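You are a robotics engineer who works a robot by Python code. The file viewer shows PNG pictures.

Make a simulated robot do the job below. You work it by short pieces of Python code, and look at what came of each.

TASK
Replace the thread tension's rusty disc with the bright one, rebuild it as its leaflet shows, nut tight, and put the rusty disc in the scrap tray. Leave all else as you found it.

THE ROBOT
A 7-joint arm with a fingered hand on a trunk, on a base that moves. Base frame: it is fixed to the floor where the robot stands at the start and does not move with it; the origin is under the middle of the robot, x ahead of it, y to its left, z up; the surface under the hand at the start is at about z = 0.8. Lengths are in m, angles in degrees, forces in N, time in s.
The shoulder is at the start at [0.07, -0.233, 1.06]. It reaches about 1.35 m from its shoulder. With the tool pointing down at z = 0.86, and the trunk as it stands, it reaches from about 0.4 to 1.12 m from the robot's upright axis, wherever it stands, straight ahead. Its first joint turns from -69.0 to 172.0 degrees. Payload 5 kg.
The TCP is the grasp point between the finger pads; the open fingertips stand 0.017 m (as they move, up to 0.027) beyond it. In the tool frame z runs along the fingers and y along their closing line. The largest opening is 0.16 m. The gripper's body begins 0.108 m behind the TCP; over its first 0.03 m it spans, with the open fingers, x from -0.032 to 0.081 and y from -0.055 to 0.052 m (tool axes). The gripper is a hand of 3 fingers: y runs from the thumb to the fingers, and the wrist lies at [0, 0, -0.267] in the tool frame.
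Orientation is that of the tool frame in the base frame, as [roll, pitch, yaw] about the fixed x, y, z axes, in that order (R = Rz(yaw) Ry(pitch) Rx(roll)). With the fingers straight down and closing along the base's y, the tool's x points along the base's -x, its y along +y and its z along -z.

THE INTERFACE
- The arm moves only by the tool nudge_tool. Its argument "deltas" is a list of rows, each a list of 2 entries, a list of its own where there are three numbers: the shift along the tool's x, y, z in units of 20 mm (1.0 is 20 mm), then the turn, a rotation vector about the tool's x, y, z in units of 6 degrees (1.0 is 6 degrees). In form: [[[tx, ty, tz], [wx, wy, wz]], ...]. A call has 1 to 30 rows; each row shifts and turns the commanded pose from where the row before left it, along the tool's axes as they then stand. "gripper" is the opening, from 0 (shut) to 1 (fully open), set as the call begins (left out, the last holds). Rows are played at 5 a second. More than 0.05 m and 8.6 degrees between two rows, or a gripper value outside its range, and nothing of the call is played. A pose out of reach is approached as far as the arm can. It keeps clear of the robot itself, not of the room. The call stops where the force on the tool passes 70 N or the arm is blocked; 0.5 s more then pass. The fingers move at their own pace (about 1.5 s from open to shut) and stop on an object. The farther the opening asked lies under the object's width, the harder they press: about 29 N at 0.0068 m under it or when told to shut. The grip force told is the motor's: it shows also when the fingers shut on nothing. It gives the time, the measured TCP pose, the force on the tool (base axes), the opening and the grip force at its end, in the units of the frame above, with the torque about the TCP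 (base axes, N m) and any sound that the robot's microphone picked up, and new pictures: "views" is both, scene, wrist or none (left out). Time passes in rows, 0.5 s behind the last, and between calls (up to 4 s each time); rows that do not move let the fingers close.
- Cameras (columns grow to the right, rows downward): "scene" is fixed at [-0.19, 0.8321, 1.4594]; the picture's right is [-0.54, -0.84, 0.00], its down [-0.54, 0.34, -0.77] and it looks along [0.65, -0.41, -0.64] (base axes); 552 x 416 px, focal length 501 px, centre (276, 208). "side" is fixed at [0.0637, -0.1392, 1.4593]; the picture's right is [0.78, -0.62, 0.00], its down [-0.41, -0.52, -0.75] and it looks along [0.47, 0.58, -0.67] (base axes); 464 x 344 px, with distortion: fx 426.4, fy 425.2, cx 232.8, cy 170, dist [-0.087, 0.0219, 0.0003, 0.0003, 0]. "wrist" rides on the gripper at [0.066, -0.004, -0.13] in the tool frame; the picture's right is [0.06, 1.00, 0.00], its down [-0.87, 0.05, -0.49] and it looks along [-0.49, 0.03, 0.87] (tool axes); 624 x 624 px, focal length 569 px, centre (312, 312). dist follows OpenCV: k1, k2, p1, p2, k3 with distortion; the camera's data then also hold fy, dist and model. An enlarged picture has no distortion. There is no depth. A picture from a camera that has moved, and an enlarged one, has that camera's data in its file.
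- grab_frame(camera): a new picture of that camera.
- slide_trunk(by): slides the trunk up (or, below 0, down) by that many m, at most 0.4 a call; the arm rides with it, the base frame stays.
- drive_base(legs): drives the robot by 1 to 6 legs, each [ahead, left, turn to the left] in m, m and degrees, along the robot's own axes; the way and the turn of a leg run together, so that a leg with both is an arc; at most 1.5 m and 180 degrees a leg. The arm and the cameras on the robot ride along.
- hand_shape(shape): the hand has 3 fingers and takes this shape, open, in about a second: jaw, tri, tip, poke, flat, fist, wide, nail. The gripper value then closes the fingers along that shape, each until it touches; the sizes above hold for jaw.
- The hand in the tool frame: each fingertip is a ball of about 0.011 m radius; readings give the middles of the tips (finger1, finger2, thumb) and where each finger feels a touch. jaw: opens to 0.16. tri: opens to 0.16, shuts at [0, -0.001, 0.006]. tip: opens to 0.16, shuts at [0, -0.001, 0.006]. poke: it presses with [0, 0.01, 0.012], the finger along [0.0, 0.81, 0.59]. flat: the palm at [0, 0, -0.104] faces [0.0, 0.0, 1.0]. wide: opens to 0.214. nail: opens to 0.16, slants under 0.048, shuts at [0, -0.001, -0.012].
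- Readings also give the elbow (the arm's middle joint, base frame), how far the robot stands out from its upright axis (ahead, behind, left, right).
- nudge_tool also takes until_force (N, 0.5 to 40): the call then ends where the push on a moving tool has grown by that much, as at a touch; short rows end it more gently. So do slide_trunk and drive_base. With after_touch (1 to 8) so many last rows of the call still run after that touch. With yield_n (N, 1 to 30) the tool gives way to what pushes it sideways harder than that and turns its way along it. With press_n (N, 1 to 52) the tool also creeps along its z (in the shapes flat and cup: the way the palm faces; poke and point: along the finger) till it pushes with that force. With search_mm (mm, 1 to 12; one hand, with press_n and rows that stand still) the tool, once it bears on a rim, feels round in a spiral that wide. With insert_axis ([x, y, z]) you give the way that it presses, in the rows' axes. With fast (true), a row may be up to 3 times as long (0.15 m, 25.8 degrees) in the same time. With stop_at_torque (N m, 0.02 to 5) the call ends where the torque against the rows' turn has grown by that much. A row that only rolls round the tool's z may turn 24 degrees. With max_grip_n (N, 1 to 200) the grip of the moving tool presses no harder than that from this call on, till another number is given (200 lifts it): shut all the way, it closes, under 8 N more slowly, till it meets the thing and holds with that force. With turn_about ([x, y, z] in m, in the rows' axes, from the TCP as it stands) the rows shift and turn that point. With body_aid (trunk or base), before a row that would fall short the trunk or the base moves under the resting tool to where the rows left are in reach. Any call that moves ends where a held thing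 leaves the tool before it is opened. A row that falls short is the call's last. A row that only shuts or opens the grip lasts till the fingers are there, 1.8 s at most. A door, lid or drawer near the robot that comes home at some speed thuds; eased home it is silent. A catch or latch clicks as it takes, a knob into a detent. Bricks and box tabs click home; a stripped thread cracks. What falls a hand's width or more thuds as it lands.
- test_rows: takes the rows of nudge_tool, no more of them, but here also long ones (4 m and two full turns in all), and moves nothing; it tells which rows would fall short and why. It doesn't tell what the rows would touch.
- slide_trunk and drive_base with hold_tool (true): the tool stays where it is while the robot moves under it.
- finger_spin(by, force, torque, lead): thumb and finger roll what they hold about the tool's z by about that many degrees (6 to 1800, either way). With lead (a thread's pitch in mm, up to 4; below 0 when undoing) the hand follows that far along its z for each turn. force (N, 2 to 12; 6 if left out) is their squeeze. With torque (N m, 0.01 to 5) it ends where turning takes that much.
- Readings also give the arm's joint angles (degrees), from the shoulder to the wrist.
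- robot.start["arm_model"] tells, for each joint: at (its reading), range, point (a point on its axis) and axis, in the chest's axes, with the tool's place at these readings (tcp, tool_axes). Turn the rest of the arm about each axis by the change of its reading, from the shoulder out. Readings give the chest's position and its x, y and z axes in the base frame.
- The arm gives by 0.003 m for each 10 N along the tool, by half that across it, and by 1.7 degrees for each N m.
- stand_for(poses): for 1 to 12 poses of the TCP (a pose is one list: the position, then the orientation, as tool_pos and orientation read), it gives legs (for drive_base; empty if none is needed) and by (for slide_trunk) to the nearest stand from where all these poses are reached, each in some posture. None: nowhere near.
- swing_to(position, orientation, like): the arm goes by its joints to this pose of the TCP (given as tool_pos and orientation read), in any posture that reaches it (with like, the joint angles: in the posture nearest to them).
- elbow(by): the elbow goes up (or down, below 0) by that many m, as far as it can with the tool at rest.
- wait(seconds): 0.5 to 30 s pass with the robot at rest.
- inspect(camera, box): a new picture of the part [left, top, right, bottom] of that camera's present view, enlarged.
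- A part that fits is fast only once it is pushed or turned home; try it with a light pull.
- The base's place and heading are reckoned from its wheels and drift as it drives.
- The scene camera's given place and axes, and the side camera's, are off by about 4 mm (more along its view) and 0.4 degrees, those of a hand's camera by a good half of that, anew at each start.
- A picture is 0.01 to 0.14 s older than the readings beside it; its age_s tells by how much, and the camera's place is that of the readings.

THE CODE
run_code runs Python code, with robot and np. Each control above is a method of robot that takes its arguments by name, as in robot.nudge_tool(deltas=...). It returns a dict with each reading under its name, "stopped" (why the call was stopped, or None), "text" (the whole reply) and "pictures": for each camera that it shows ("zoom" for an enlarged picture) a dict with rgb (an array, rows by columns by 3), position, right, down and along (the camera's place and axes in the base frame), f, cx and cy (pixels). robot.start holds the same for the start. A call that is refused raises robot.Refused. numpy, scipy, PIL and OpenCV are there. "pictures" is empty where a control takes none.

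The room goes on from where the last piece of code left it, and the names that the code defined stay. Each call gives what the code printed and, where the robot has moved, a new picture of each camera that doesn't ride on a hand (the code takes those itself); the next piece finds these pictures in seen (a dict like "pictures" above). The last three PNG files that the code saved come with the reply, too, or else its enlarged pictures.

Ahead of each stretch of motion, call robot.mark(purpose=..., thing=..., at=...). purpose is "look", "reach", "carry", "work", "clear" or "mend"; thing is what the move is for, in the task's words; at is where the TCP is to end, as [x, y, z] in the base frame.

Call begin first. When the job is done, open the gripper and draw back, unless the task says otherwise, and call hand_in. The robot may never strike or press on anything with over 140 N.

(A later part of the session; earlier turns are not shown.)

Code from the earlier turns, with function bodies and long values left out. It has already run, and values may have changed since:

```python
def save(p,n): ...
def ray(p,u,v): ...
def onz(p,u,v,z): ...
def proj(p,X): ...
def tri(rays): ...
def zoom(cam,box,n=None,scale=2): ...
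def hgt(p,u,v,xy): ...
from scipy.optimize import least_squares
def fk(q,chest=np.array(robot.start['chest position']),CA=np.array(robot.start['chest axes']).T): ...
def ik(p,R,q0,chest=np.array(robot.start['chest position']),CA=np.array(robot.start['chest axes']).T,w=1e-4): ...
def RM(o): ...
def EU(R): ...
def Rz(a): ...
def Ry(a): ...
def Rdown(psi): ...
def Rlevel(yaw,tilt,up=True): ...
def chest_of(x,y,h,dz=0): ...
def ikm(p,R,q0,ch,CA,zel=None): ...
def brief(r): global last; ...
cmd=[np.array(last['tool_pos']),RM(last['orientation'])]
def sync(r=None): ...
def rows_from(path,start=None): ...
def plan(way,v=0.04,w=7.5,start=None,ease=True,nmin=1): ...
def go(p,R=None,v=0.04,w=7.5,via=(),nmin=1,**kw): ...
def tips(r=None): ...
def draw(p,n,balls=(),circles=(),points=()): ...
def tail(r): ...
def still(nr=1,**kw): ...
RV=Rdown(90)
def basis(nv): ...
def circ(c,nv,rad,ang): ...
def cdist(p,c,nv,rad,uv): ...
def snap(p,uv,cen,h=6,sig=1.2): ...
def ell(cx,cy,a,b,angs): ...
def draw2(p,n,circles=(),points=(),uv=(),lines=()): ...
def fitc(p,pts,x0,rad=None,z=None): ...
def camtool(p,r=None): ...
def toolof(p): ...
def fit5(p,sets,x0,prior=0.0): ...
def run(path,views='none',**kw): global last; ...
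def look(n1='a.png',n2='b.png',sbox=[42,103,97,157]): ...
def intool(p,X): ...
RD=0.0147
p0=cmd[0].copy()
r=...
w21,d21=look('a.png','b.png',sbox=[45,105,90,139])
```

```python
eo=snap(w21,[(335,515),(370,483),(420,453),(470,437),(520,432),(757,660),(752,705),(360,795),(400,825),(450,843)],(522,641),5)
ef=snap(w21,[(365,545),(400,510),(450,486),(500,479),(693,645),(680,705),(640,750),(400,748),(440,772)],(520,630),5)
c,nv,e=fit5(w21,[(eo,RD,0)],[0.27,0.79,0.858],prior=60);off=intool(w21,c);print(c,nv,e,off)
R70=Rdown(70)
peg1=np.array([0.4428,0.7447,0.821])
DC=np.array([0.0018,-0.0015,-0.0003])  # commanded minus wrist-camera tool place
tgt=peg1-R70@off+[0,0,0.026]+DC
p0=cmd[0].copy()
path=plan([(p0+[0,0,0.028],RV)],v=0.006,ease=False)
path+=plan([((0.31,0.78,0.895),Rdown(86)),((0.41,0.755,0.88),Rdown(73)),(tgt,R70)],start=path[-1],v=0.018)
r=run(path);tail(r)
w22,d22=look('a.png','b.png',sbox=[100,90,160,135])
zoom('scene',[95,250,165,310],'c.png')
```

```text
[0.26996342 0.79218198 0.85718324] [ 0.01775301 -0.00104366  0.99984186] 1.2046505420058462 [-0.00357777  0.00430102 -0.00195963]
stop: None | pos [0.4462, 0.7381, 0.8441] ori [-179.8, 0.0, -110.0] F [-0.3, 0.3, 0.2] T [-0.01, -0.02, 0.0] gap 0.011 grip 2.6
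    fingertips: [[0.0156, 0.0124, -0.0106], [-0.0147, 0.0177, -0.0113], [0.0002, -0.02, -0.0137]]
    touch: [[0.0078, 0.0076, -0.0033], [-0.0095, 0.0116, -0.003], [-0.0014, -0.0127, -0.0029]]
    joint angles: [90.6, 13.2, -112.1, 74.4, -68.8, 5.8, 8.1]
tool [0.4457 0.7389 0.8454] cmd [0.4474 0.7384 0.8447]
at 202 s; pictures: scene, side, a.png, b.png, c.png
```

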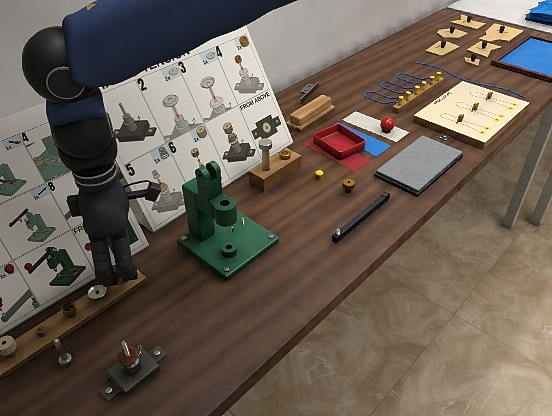

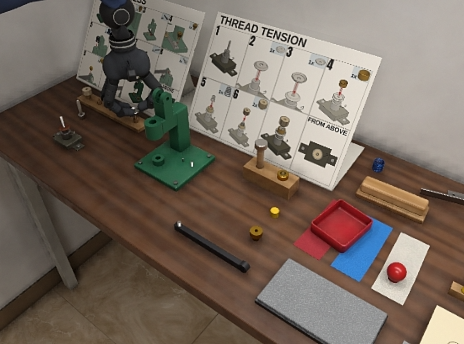

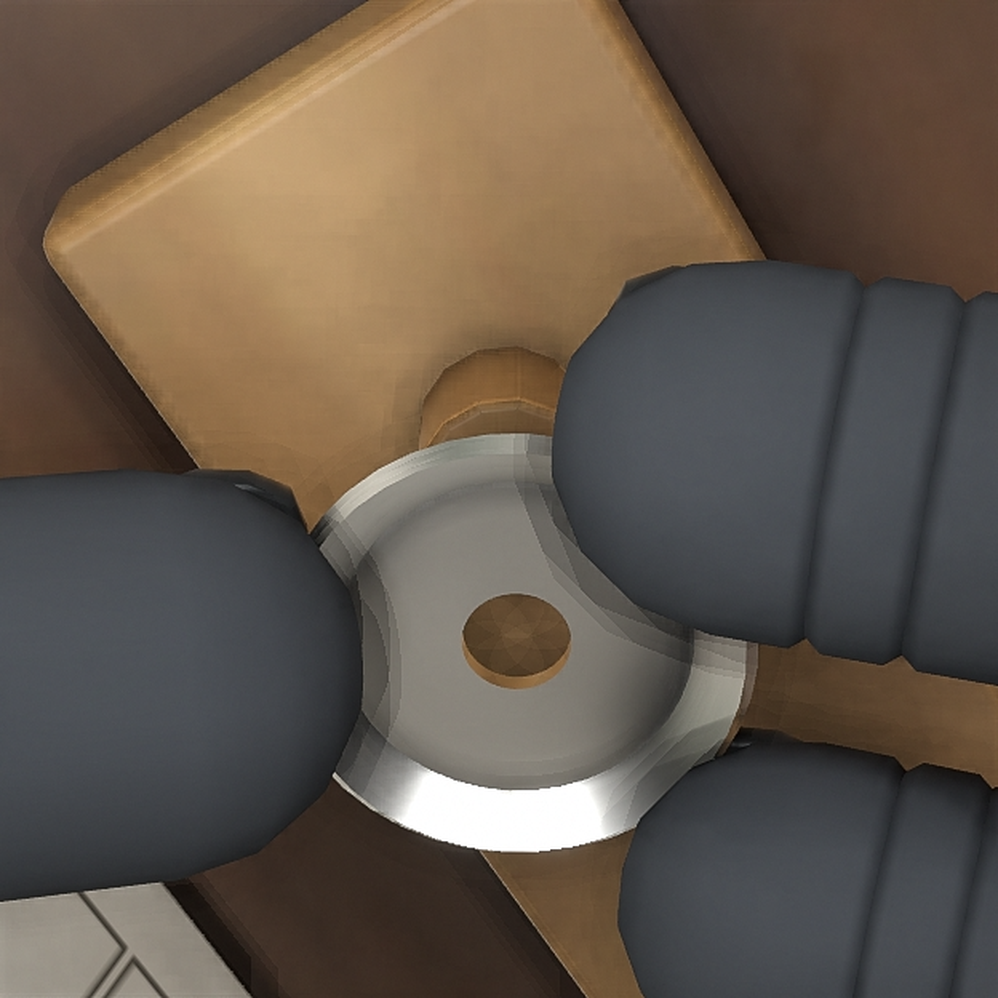

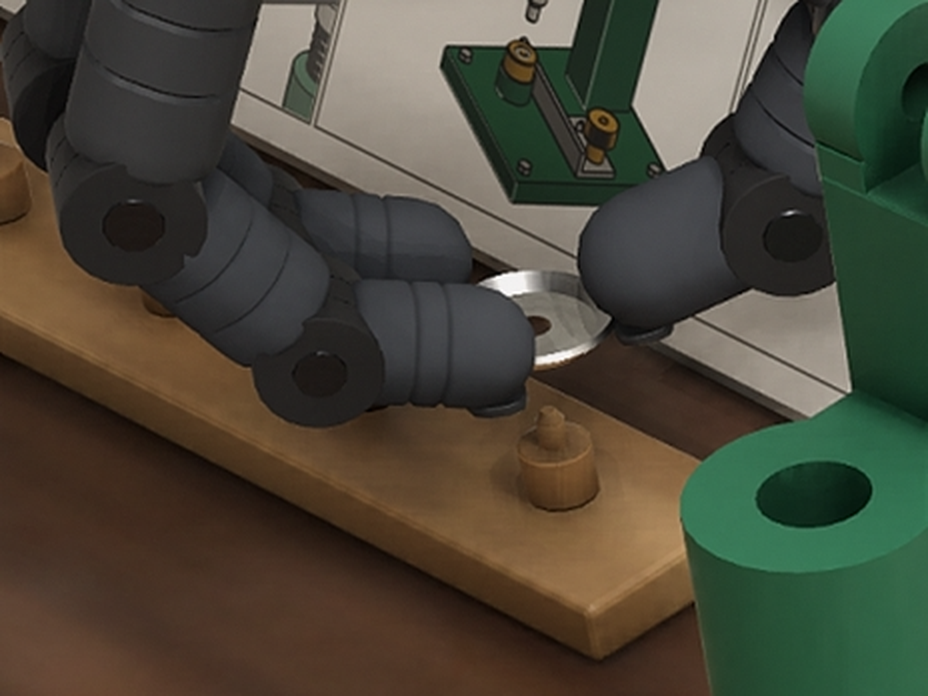

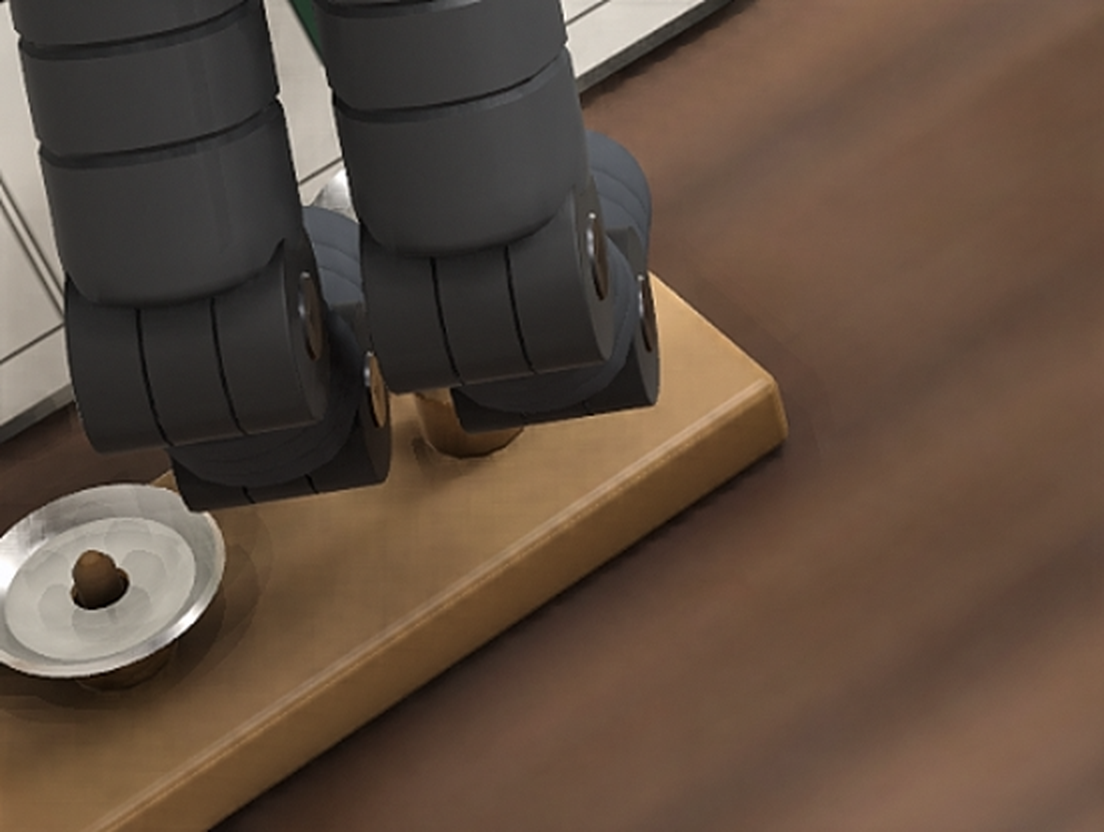

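```python
eo=snap(w22,[(335,515),(370,483),(420,453),(470,437),(520,432),(756,665),(750,705),(350,790),(400,825),(450,843),(520,852),(590,843),(625,831)],(522,641),5)
eh=snap(w22,ell(516.5,641,54,48,range(0,360,30)),(516.5,641),3)
c,nv,e=fit5(w22,[(eo,RD,0),(eh,0.0033,-0.0017)],[0.443,0.745,0.847],prior=20);print(c,nv,e,intool(w22,c))
epb=snap(w22,[(421,415),(428,392),(446,368),(475,351),(510,346),(545,355)],(505,425),4)
ept=snap(w22,[(432,432),(450,414),(480,402),(515,398),(548,405)],(505,478),3)
for zt in(0.819,0.821,0.823):
    f=lambda x:np.r_[cdist(w22,[x[0],x[1],zt],[0,0,1],0.0063,ept),cdist(w22,[x[0],x[1],zt-0.0098],[0,0,1],0.0063,epb)]
    s=least_squares(f,[0.443,0.745],x_scale=1e-3,loss='soft_l1');print(zt,s.x.round(4),np.abs(s.fun).mean().round(2))
# side view: disc hole and peg tip
print('side',proj(d22,c-[0,0,0.0017]),proj(d22,[s.x[0],s.x[1],0.829]),proj(d22,[s.x[0],s.x[1],0.822]))
```

```text
[0.44304009 0.74305564 0.84882949] [0.03749942 0.00958913 0.99925064] 1.0683316779637226 [-0.00305785  0.00388711 -0.00343138]
0.819 [0.4439 0.7449] 0.84
0.821 [0.4436 0.7441] 0.82
0.823 [0.4434 0.7434] 0.89
side [544.88357351 292.67008505] [562.03190711 379.80425722] [568.16493329 413.52992671]
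at 202 s; pictures: none, as the robot has not moved
```

```python
p0=cmd[0].copy();d=np.array([0.0005,0.0007,0])
path=plan([(p0+d+[0,0,-0.012],R70)],v=0.005,ease=False)
path+=plan([(p0+d+[0,0,-0.0235],R70)],v=0.002,start=path[-1],ease=False)
r=run(path,until_force=2.0);tail(r)
w23,d23=look('a.png','b.png',sbox=[100,90,160,135])
```

```text
stop: stopped in row 9: the force on the tool changed by as much as was asked; the commanded pose now lies on the row's line, as far along as the tool got | pos [0.4462, 0.7404, 0.8217] ori [-179.7, 0.0, -110.0] F [-1.5, -0.5, 2.2] T [0.01, -0.03, -0.02] gap 0.011 grip 3.2
    fingertips: [[0.0156, 0.0124, -0.0106], [-0.0151, 0.0188, -0.0111], [0.0002, -0.02, -0.0137]]
    touch: [[0.008, 0.008, -0.0048], [-0.0106, 0.0126, -0.003], [-0.0009, -0.012, -0.0025]]
    joint angles: [89.0, 12.7, -112.6, 72.8, -67.7, 5.1, 7.3]
    stopped in row 9: the force on the tool changed by as much as was asked; the commanded pose now lies on the row's line, as far along as the tool got
tool [0.4474 0.7401 0.8226] cmd [0.4479 0.7391 0.8217]
at 205 s; pictures: scene, side, a.png, b.png
```

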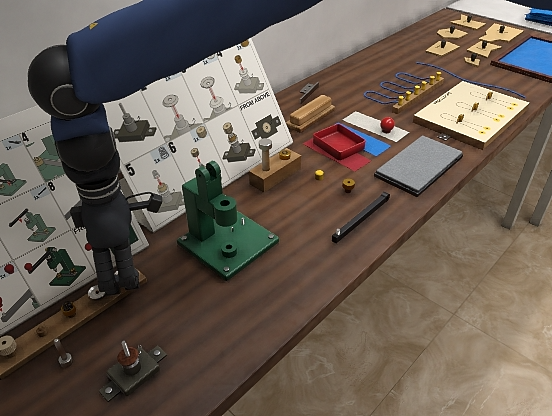

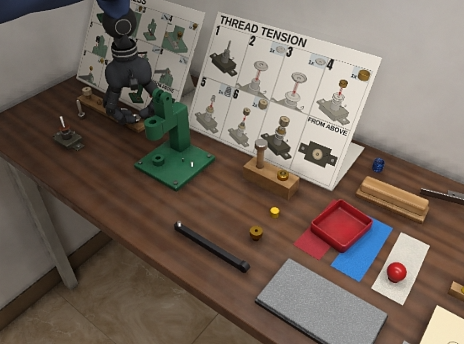

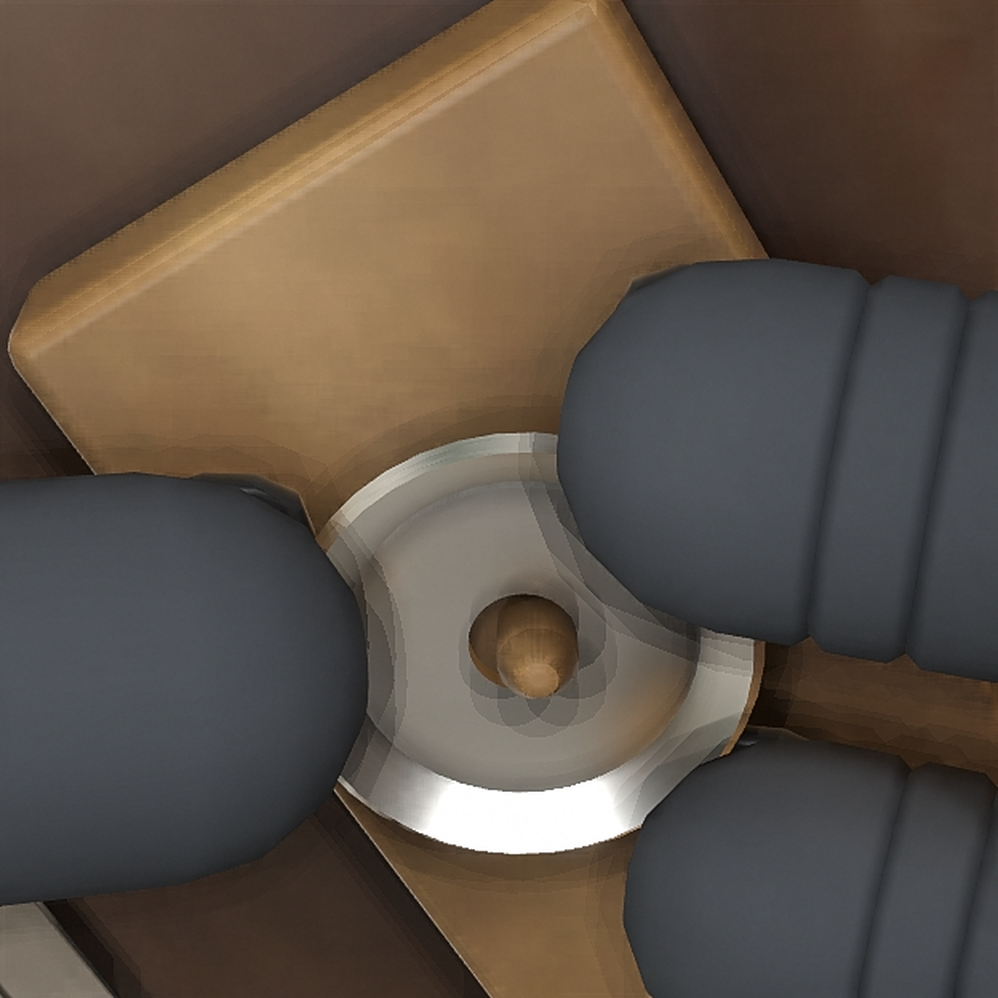

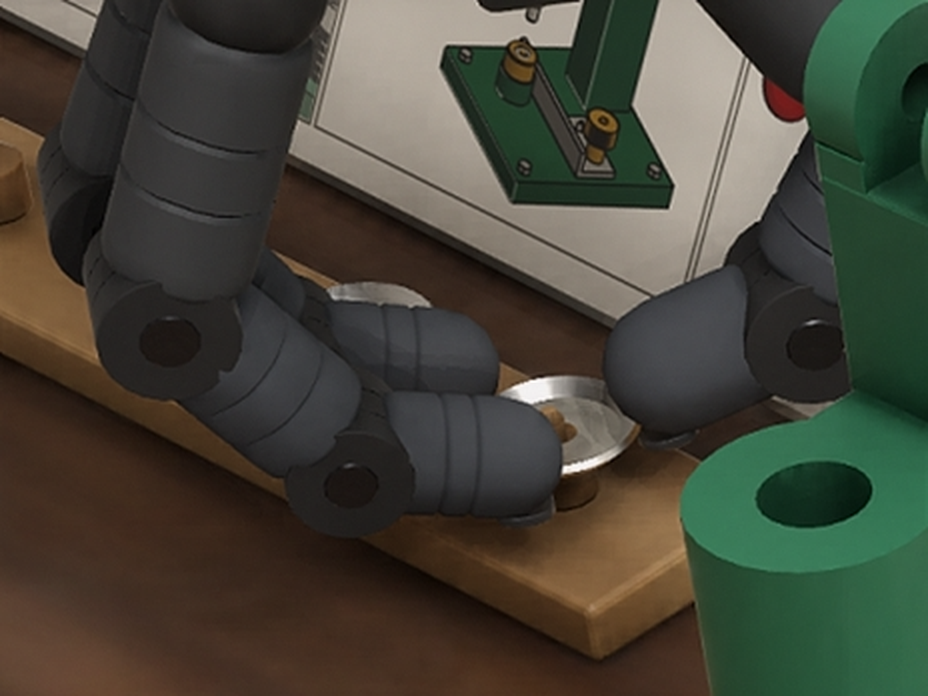

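```python
upper_park=cmd[0].copy();upper_cam=w23
robot.mark(purpose='clear',thing='upper disc',at=[0.447,0.74,0.86])
r=still(2,gripper=0.195)
p0=cmd[0].copy()
robot.mark(purpose='reach',thing='rusty disc',at=[0.2745,0.7894,0.8423])
tg=np.array([0.2755,0.7892,0.8423])
path=plan([(p0+[0,0,0.03],R70),((0.39,0.76,0.885),Rdown(77)),((0.295,0.785,0.897),Rdown(88)),(tg+[0,0,0.045],RV),(tg+[0,0,0.012],RV),(tg,RV)],v=0.022)
r=run(path);tail(r)
w24,d24=look('a.png','b.png',sbox=[45,105,90,139])
```

```text
stop: None | pos [0.4461, 0.7402, 0.8233] ori [-179.7, 0.0, -110.0] F [-0.4, 0.0, -0.8] T [-0.03, -0.01, 0.02] gap 0.0314 grip 0.1
    mean force: [-0.4, -0.05, 0.11]
    fingertips: [[0.0147, 0.0263, -0.0118], [-0.015, 0.0255, -0.012], [-0.0001, -0.0284, -0.0133]]
    joint angles: [89.0, 12.7, -112.5, 72.9, -67.8, 5.1, 7.4]
stop: None | pos [0.2731, 0.7881, 0.8428] ori [179.9, -0.2, -90.1] F [0.9, -0.2, 0.4] T [0.02, 0.03, 0.01] gap 0.0318 grip 0.0
    fingertips: [[0.0147, 0.0263, -0.0118], [-0.015, 0.0255, -0.012], [-0.0001, -0.0284, -0.0133]]
    joint angles: [93.1, 9.6, -114.2, 93.6, -66.3, 1.5, 9.7]
tool [0.2739 0.7912 0.8429] cmd [0.2755 0.7892 0.8423]
at 209 s; pictures: scene, side, a.png, b.png
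```

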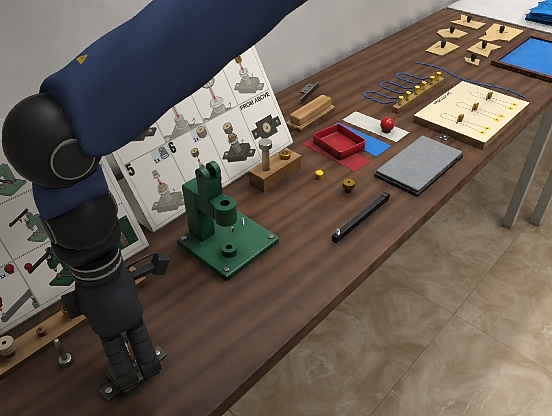

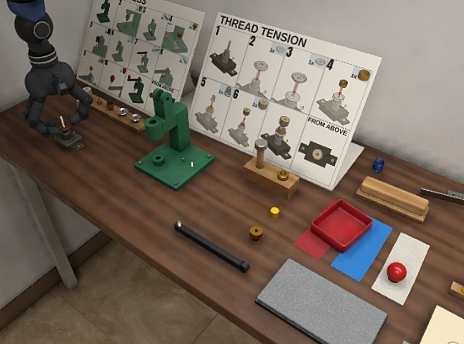

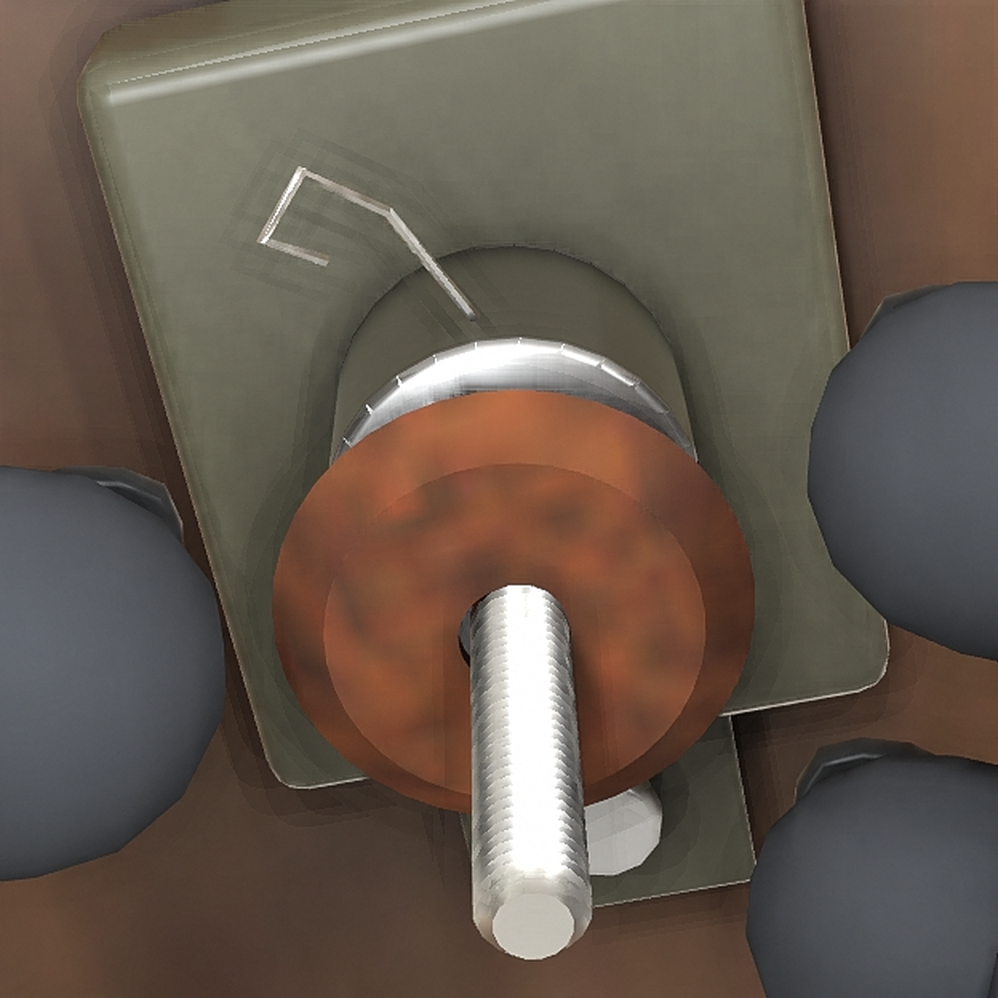

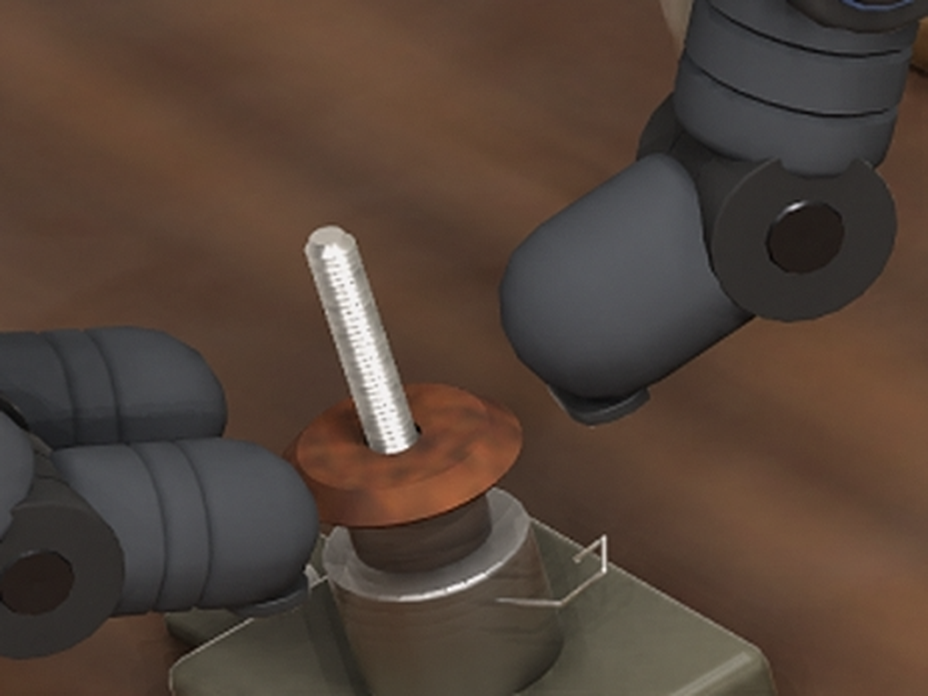

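```python
eo=snap(w24,ell(514,602,241,213,list(range(-180,80,15))+[105,120,135,150,165]),(514,602),6)
c,nv,e=fit5(w24,[(eo,RD,0)],[0.27,0.79,0.845],prior=200);print(c,nv,e,intool(w24,c))
ef=snap(w24,ell(515,630,191,168,list(range(-180,60,20))+[120,140,160]),(515,630),5)
for h in(0.002,0.0025,0.003): print(h,fitc(w24,ef,c,z=c[2]+h))
print('stud top',hgt(w24,532,925,c+[-0.0004,0,0]))
r=still(6,gripper=0.0,max_grip_n=4)
w25,d25=look('a.png',None,sbox=[45,105,90,139])
rusty_grip=cmd[0].copy()
if abs(r['ft_force'][2])<3:
    robot.mark(purpose='carry',thing='rusty disc, to the rack',at=[0.408,0.885,0.82])
    p0=cmd[0].copy()
    r=run([(p0+[0,0,z],RV) for z in(0.001,0.003,0.006,0.008,0.008,0.008)]);tail(r)
    w26,d26=look('b.png','c.png',sbox=[45,105,90,139])
```

```text
[0.27037241 0.79206403 0.84522936] [ 1.90454803e-03 -4.29036544e-04  9.99998094e-01] 0.7726399975898812 [-0.00085563  0.00357783 -0.00235822]
0.002 (array([0.27032027, 0.79259568, 0.84722936]), np.float64(0.011505663557702914), np.float64(0.31833266554087086))
0.0025 (array([0.27034928, 0.79232472, 0.84772936]), np.float64(0.011459813536020137), np.float64(0.3183326648912683))
0.003 (array([0.27037829, 0.79205376, 0.84822936]), np.float64(0.011413963513336853), np.float64(0.3183326649404471))
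stud top (np.float64(0.8776), np.float64(0.0001))
stop: None | pos [0.2733, 0.7876, 0.8433] ori [179.9, -0.2, -90.1] F [0.0, -0.6, 0.7] T [0.03, 0.02, -0.01] gap 0.0141 grip 3.2
    mean force: [0.0, -0.19, 0.59]
    fingertips: [[0.0145, 0.0161, -0.0122], [-0.0159, 0.0156, -0.0117], [0.0, -0.0212, -0.0126]]
    touch: [[0.0086, 0.0083, -0.002], [-0.0101, 0.0125, -0.0022], [0.001, -0.0124, -0.0025]]
    joint angles: [93.2, 9.6, -114.2, 93.6, -66.3, 1.5, 9.7]
tool [0.274  0.7912 0.8434] cmd [0.2755 0.7892 0.8423]
stop: None | pos [0.2735, 0.7894, 0.8501] ori [179.9, -0.1, -90.1] F [1.3, -0.5, 0.1] T [0.0, 0.0, -0.01] gap 0.0132 grip 3.5
    mean force: [0.81, -0.08, -0.06]
    fingertips: [[0.0147, 0.015, -0.0124], [-0.0159, 0.0156, -0.0117], [-0.0001, -0.0204, -0.0133]]
    touch: [[0.0091, 0.0073, -0.0022], [-0.009, 0.0111, -0.0026], [0.0011, -0.0128, -0.0024]]
    joint angles: [93.6, 9.6, -113.8, 93.8, -66.7, 1.8, 9.9]
tool [0.2743 0.7908 0.8507] cmd [0.2755 0.7892 0.8503]
at 213 s; pictures: scene, side, a.png, b.png, c.png
```

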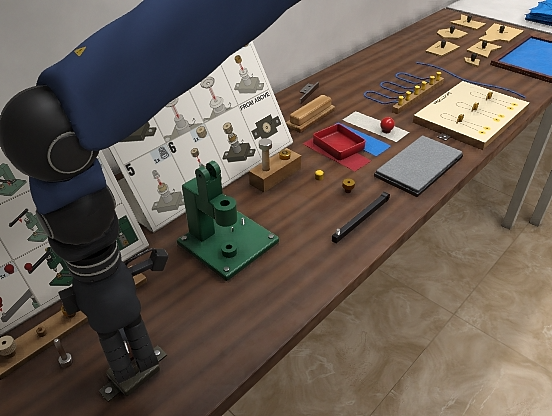

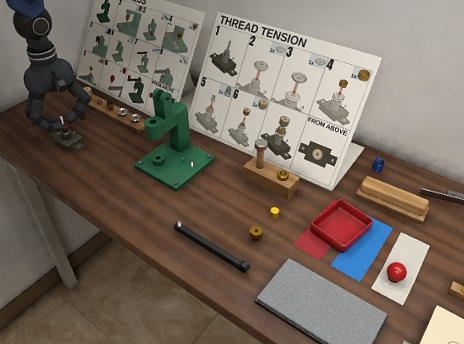

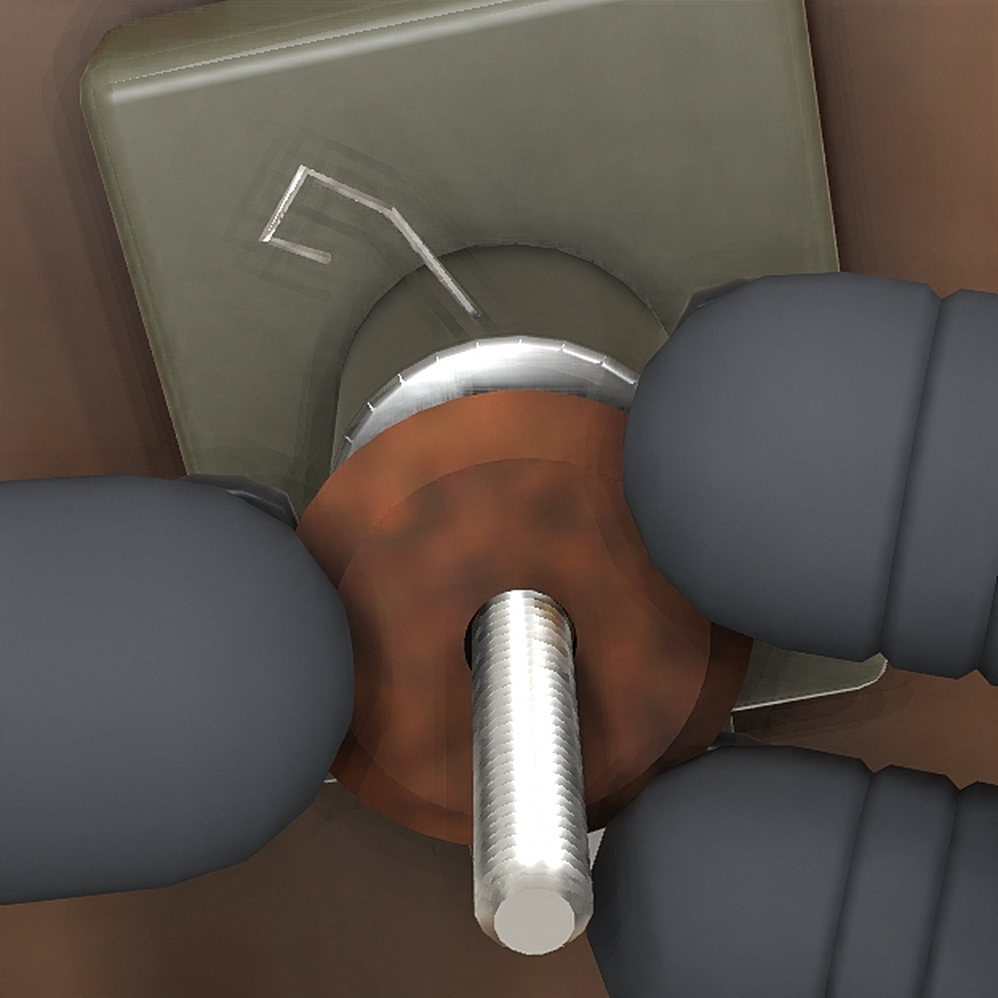

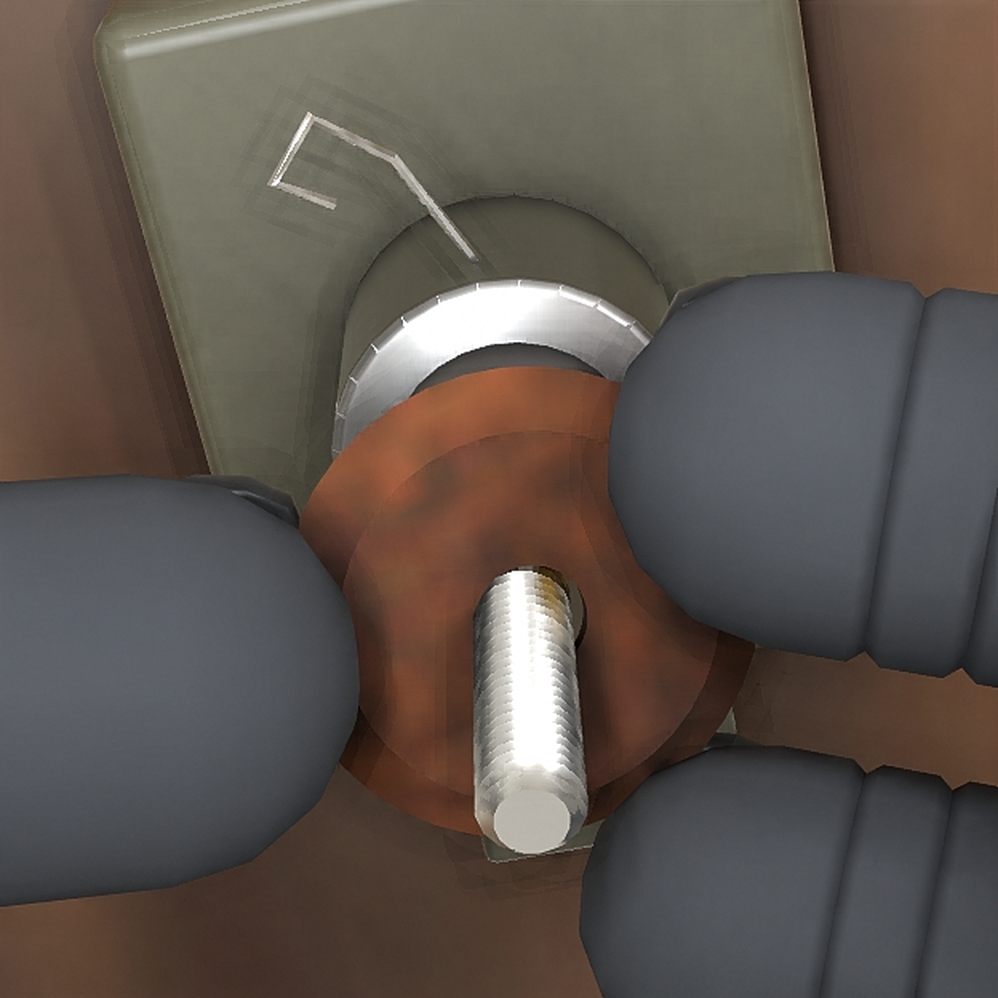

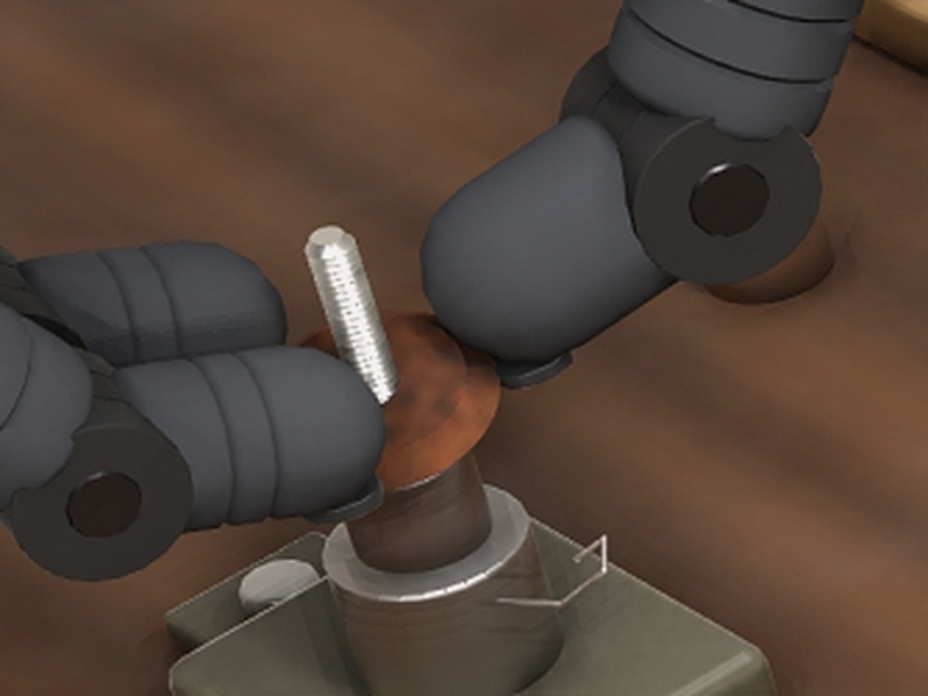

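```python
def fitdome(w,eo,ef,x0,prior=5):
    return fit5(w,[(eo,RD,0),(ef,0.01143,0.0029)],x0,prior=prior)
eo=snap(w26,[(312,490),(345,443),(390,405),(440,379),(500,366),(560,369),(605,380),(752,660),(735,712),(360,760),(400,798),(450,825),(615,810)],(525,600),6)
ef=snap(w26,[(385,497),(430,458),(480,437),(530,431),(575,437),(718,640),(700,700),(660,755),(600,790),(380,720),(420,765),(460,788)],(530,612),6)
c,nv,e=fitdome(w26,eo,ef,[0.27,0.79,0.852]);off=intool(w26,c);print(c,nv,e,off)
R73=Rdown(73)
peg4=np.array([0.4035,0.8888,0.821])
tgt=peg4-R73@off+[0,0,0.026]+DC
p0=cmd[0].copy()
path=plan([(p0+[0.0004,0,0.006],RV),(p0+[0.0004,0,0.034],RV)],v=0.006,ease=False)
path+=plan([((0.31,0.805,0.897),Rdown(86)),((0.39,0.87,0.885),Rdown(75)),(tgt,R73)],start=path[-1],v=0.018)
r=run(path);tail(r)
w27,d27=look('a.png','b.png',sbox=[68,78,128,123])
```

```text
[0.27014422 0.79089352 0.85350478] [-0.10007334 -0.21871032  0.97064469] 1.7857083792499224 [-0.00011237  0.0041982  -0.00275415]
stop: None | pos [0.4069, 0.8874, 0.8456] ori [179.9, 0.0, -107.1] F [-0.2, -0.3, -0.1] T [-0.03, 0.02, -0.02] gap 0.0128 grip 3.7
    fingertips: [[0.0147, 0.015, -0.0124], [-0.0159, 0.0156, -0.0117], [-0.0001, -0.0204, -0.0133]]
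    touch: [[0.0084, 0.0076, -0.0018], [-0.0096, 0.011, -0.0022], [0.0008, -0.0128, -0.0031]]
    joint angles: [89.9, -1.6, -112.9, 61.4, -69.5, 10.4, 8.0]
tool [0.4082 0.8875 0.8445] cmd [0.4093 0.886  0.8439]
at 217 s; pictures: scene, side, a.png, b.png
```

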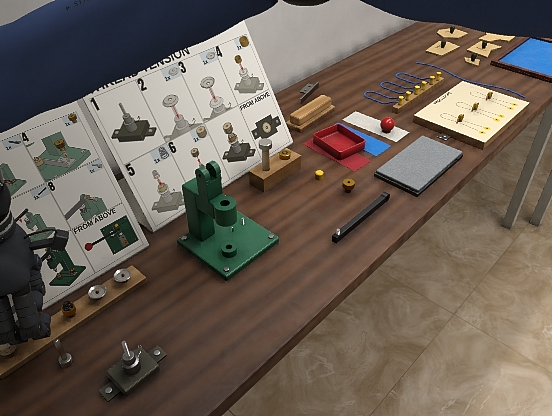

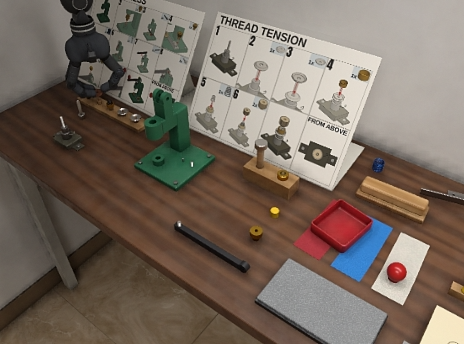

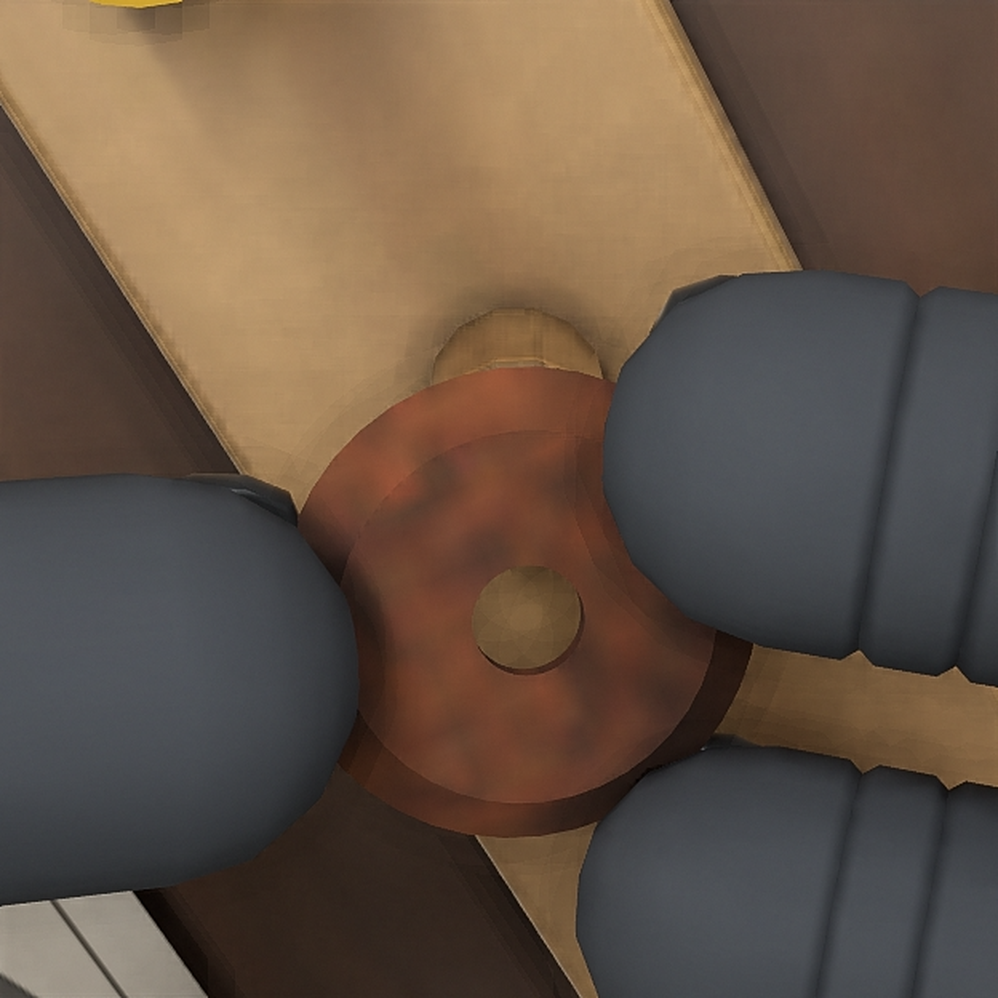

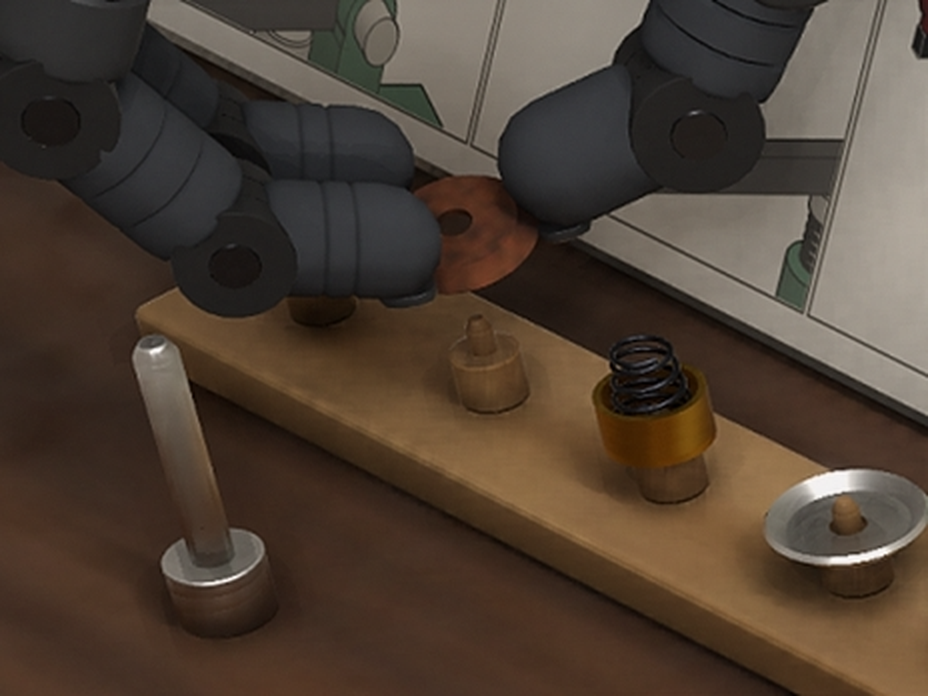

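```python
eo=snap(w27,[(312,490),(345,443),(390,405),(440,379),(500,366),(560,369),(605,380),(750,660),(735,712),(360,785),(400,812),(450,830),(510,837),(570,829)],(525,600),8)
ef=snap(w27,[(385,497),(430,458),(480,437),(530,431),(575,437),(714,650),(698,703),(660,755),(600,788),(540,802),(480,799),(420,775),(380,740)],(530,612),8)
eh=snap(w27,ell(528,620,56,54,range(0,360,30)),(528,620),3)
c,nv,e=fit5(w27,[(eo,RD,0),(ef,0.01143,0.0029),(eh,0.0033,0.0029)],[0.403,0.889,0.847],prior=2);print(c,nv,e,intool(w27,c))
hole=c+nv*0.002
epb=snap(w27,[(433,372),(442,346),(464,323),(495,309),(530,308),(562,320),(588,343),(600,370)],(517,385),4)
ept=snap(w27,[(480,365),(500,359),(520,357),(545,361)],(517,440),3)
f=lambda x:np.r_[cdist(w27,[x[0],x[1],0.8215],[0,0,1],0.0063,ept),cdist(w27,[x[0],x[1],0.8215-0.0098],[0,0,1],0.0063,epb)]
s=least_squares(f,[0.403,0.889],x_scale=1e-3,loss='soft_l1');print(s.x.round(4),np.abs(s.fun).mean().round(2),hole)
print('side',proj(d27,c+nv*0.0029)-[455,221],proj(d27,[s.x[0],s.x[1],0.8215])-[485,350])
d=np.r_[s.x-hole[:2],0];print(d)
if np.linalg.norm(d)<0.003:
    p0=cmd[0].copy();dz=hole[2]-0.0008-0.8215
    path=plan([(p0+d+[0,0,-0.012],R73)],v=0.005,ease=False)
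    path+=plan([(p0+d+[0,0,-dz],R73)],v=0.002,start=path[-1],ease=False)
    r=run(path,until_force=2.0);tail(r)
    w28,d28=look('a.png','b.png',sbox=[68,78,128,123])
```

```text
[0.40444608 0.88882824 0.84744869] [-0.16856619 -0.20250521  0.96466423] 0.6165847040936123 [-0.00016533  0.00401265 -0.0029181 ]
[0.4041 0.8894] 0.99 [0.40410894 0.88842323 0.84937802]
side [ -1.13093417 -27.66237017] [  0.13120226 -24.61367967]
[1.69821543e-05 9.58496755e-04 0.00000000e+00]
stop: stopped in row 9: the force on the tool changed by as much as was asked; the commanded pose now lies on the row's line, as far along as the tool got | pos [0.4062, 0.8874, 0.824] ori [179.9, 0.0, -107.1] F [0.4, 0.8, 0.5] T [0.0, 0.01, -0.03] gap 0.0129 grip 4.0
    fingertips: [[0.0147, 0.015, -0.0124], [-0.0159, 0.0156, -0.0117], [-0.0001, -0.0204, -0.0133]]
    touch: [[0.0092, 0.0083, -0.0017], [-0.0093, 0.011, -0.0038], [0.0013, -0.0133, -0.0032]]
    joint angles: [88.5, -2.1, -113.4, 60.2, -68.7, 9.8, 7.6]
    stopped in row 9: the force on the tool changed by as much as was asked; the commanded pose now lies on the row's line, as far along as the tool got
tool [0.407  0.8893 0.824 ] cmd [0.4093 0.8869 0.824 ]
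at 219 s; pictures: scene, side, a.png, b.png
```

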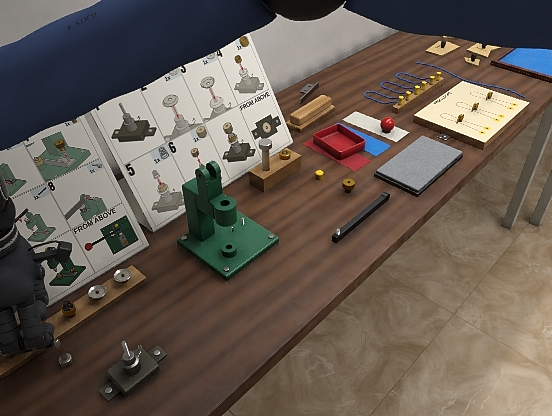

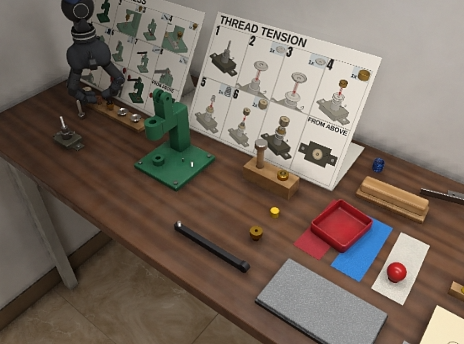

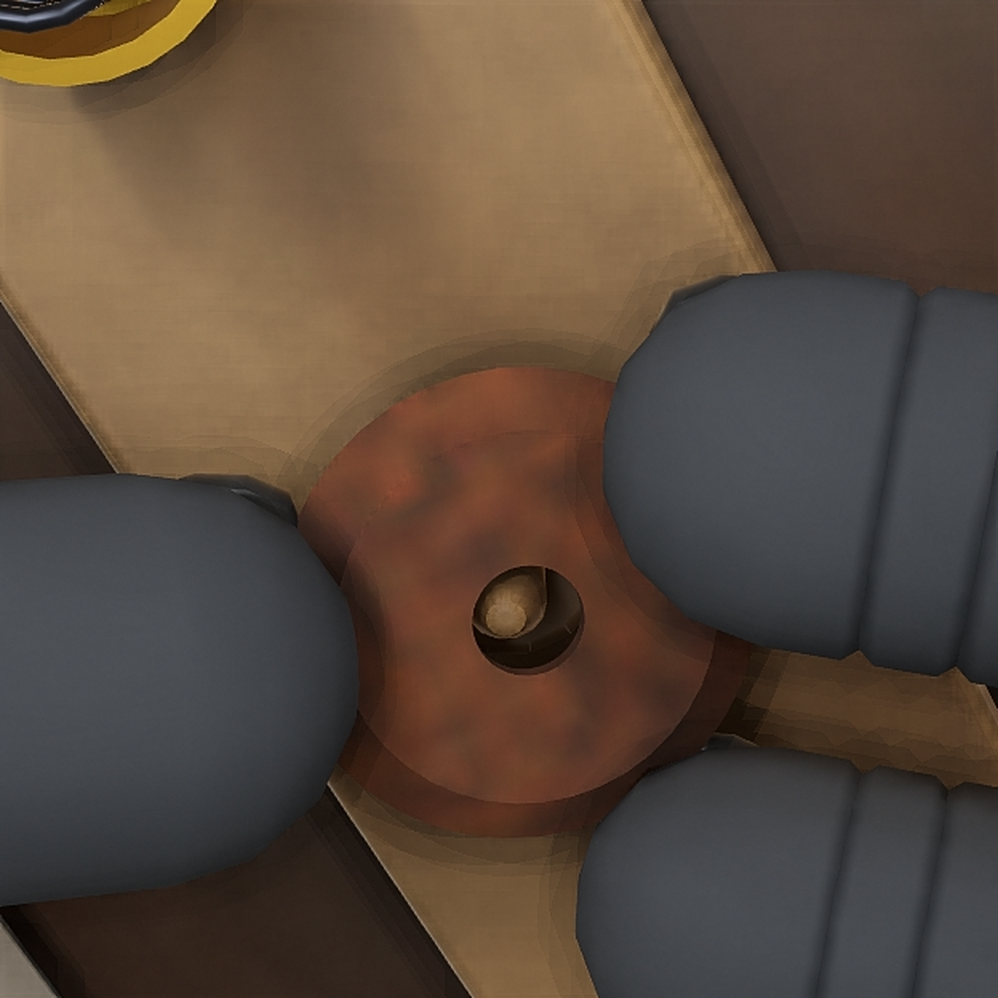

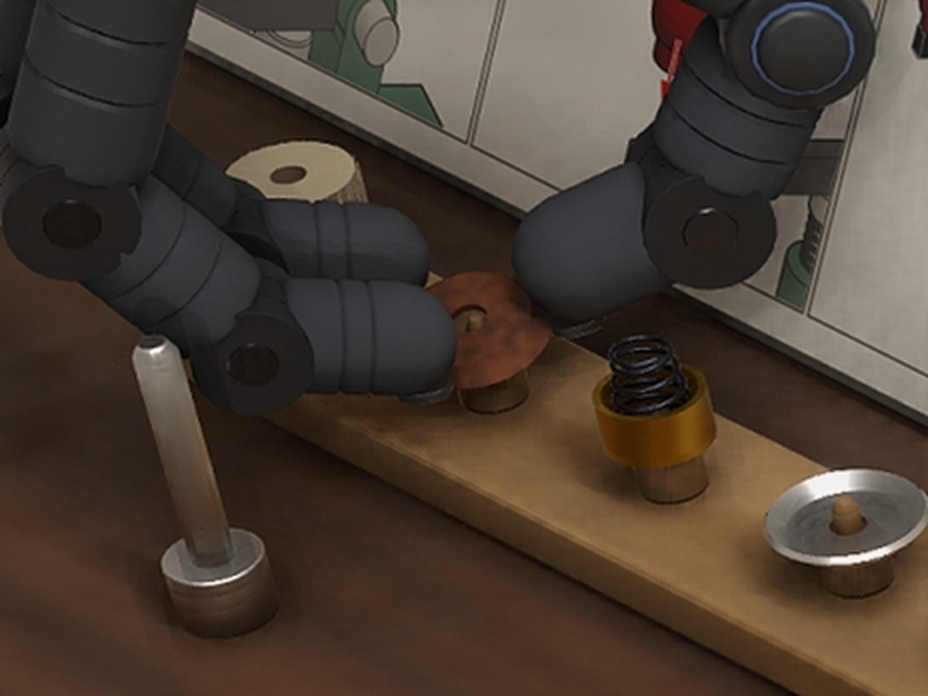

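```python
p0=cmd[0].copy();d=R73@np.array([0.0003,-0.001,0])
r=run([(p0+d+[0,0,-z],R73) for z in(0.001,0.003,0.005)],until_force=3.0);tail(r)
w28,d28=look('a.png','b.png',sbox=[68,78,128,123])
```

```text
stop: None | pos [0.4092, 0.8882, 0.8197] ori [179.9, 0.0, -107.1] F [-0.7, -1.1, 1.5] T [-0.02, -0.03, 0.02] gap 0.0129 grip 4.3
    fingertips: [[0.0147, 0.015, -0.0124], [-0.0159, 0.0156, -0.0117], [-0.0001, -0.0204, -0.0133]]
    touch: [[0.0088, 0.0081, -0.0025], [-0.0096, 0.0109, -0.003], [0.0013, -0.0138, -0.0032]]
    joint angles: [88.2, -2.2, -113.5, 59.7, -68.5, 9.8, 7.2]
tool [0.4088 0.8879 0.8205] cmd [0.4102 0.8863 0.819 ]
at 220 s; pictures: scene, side, a.png, b.png
```

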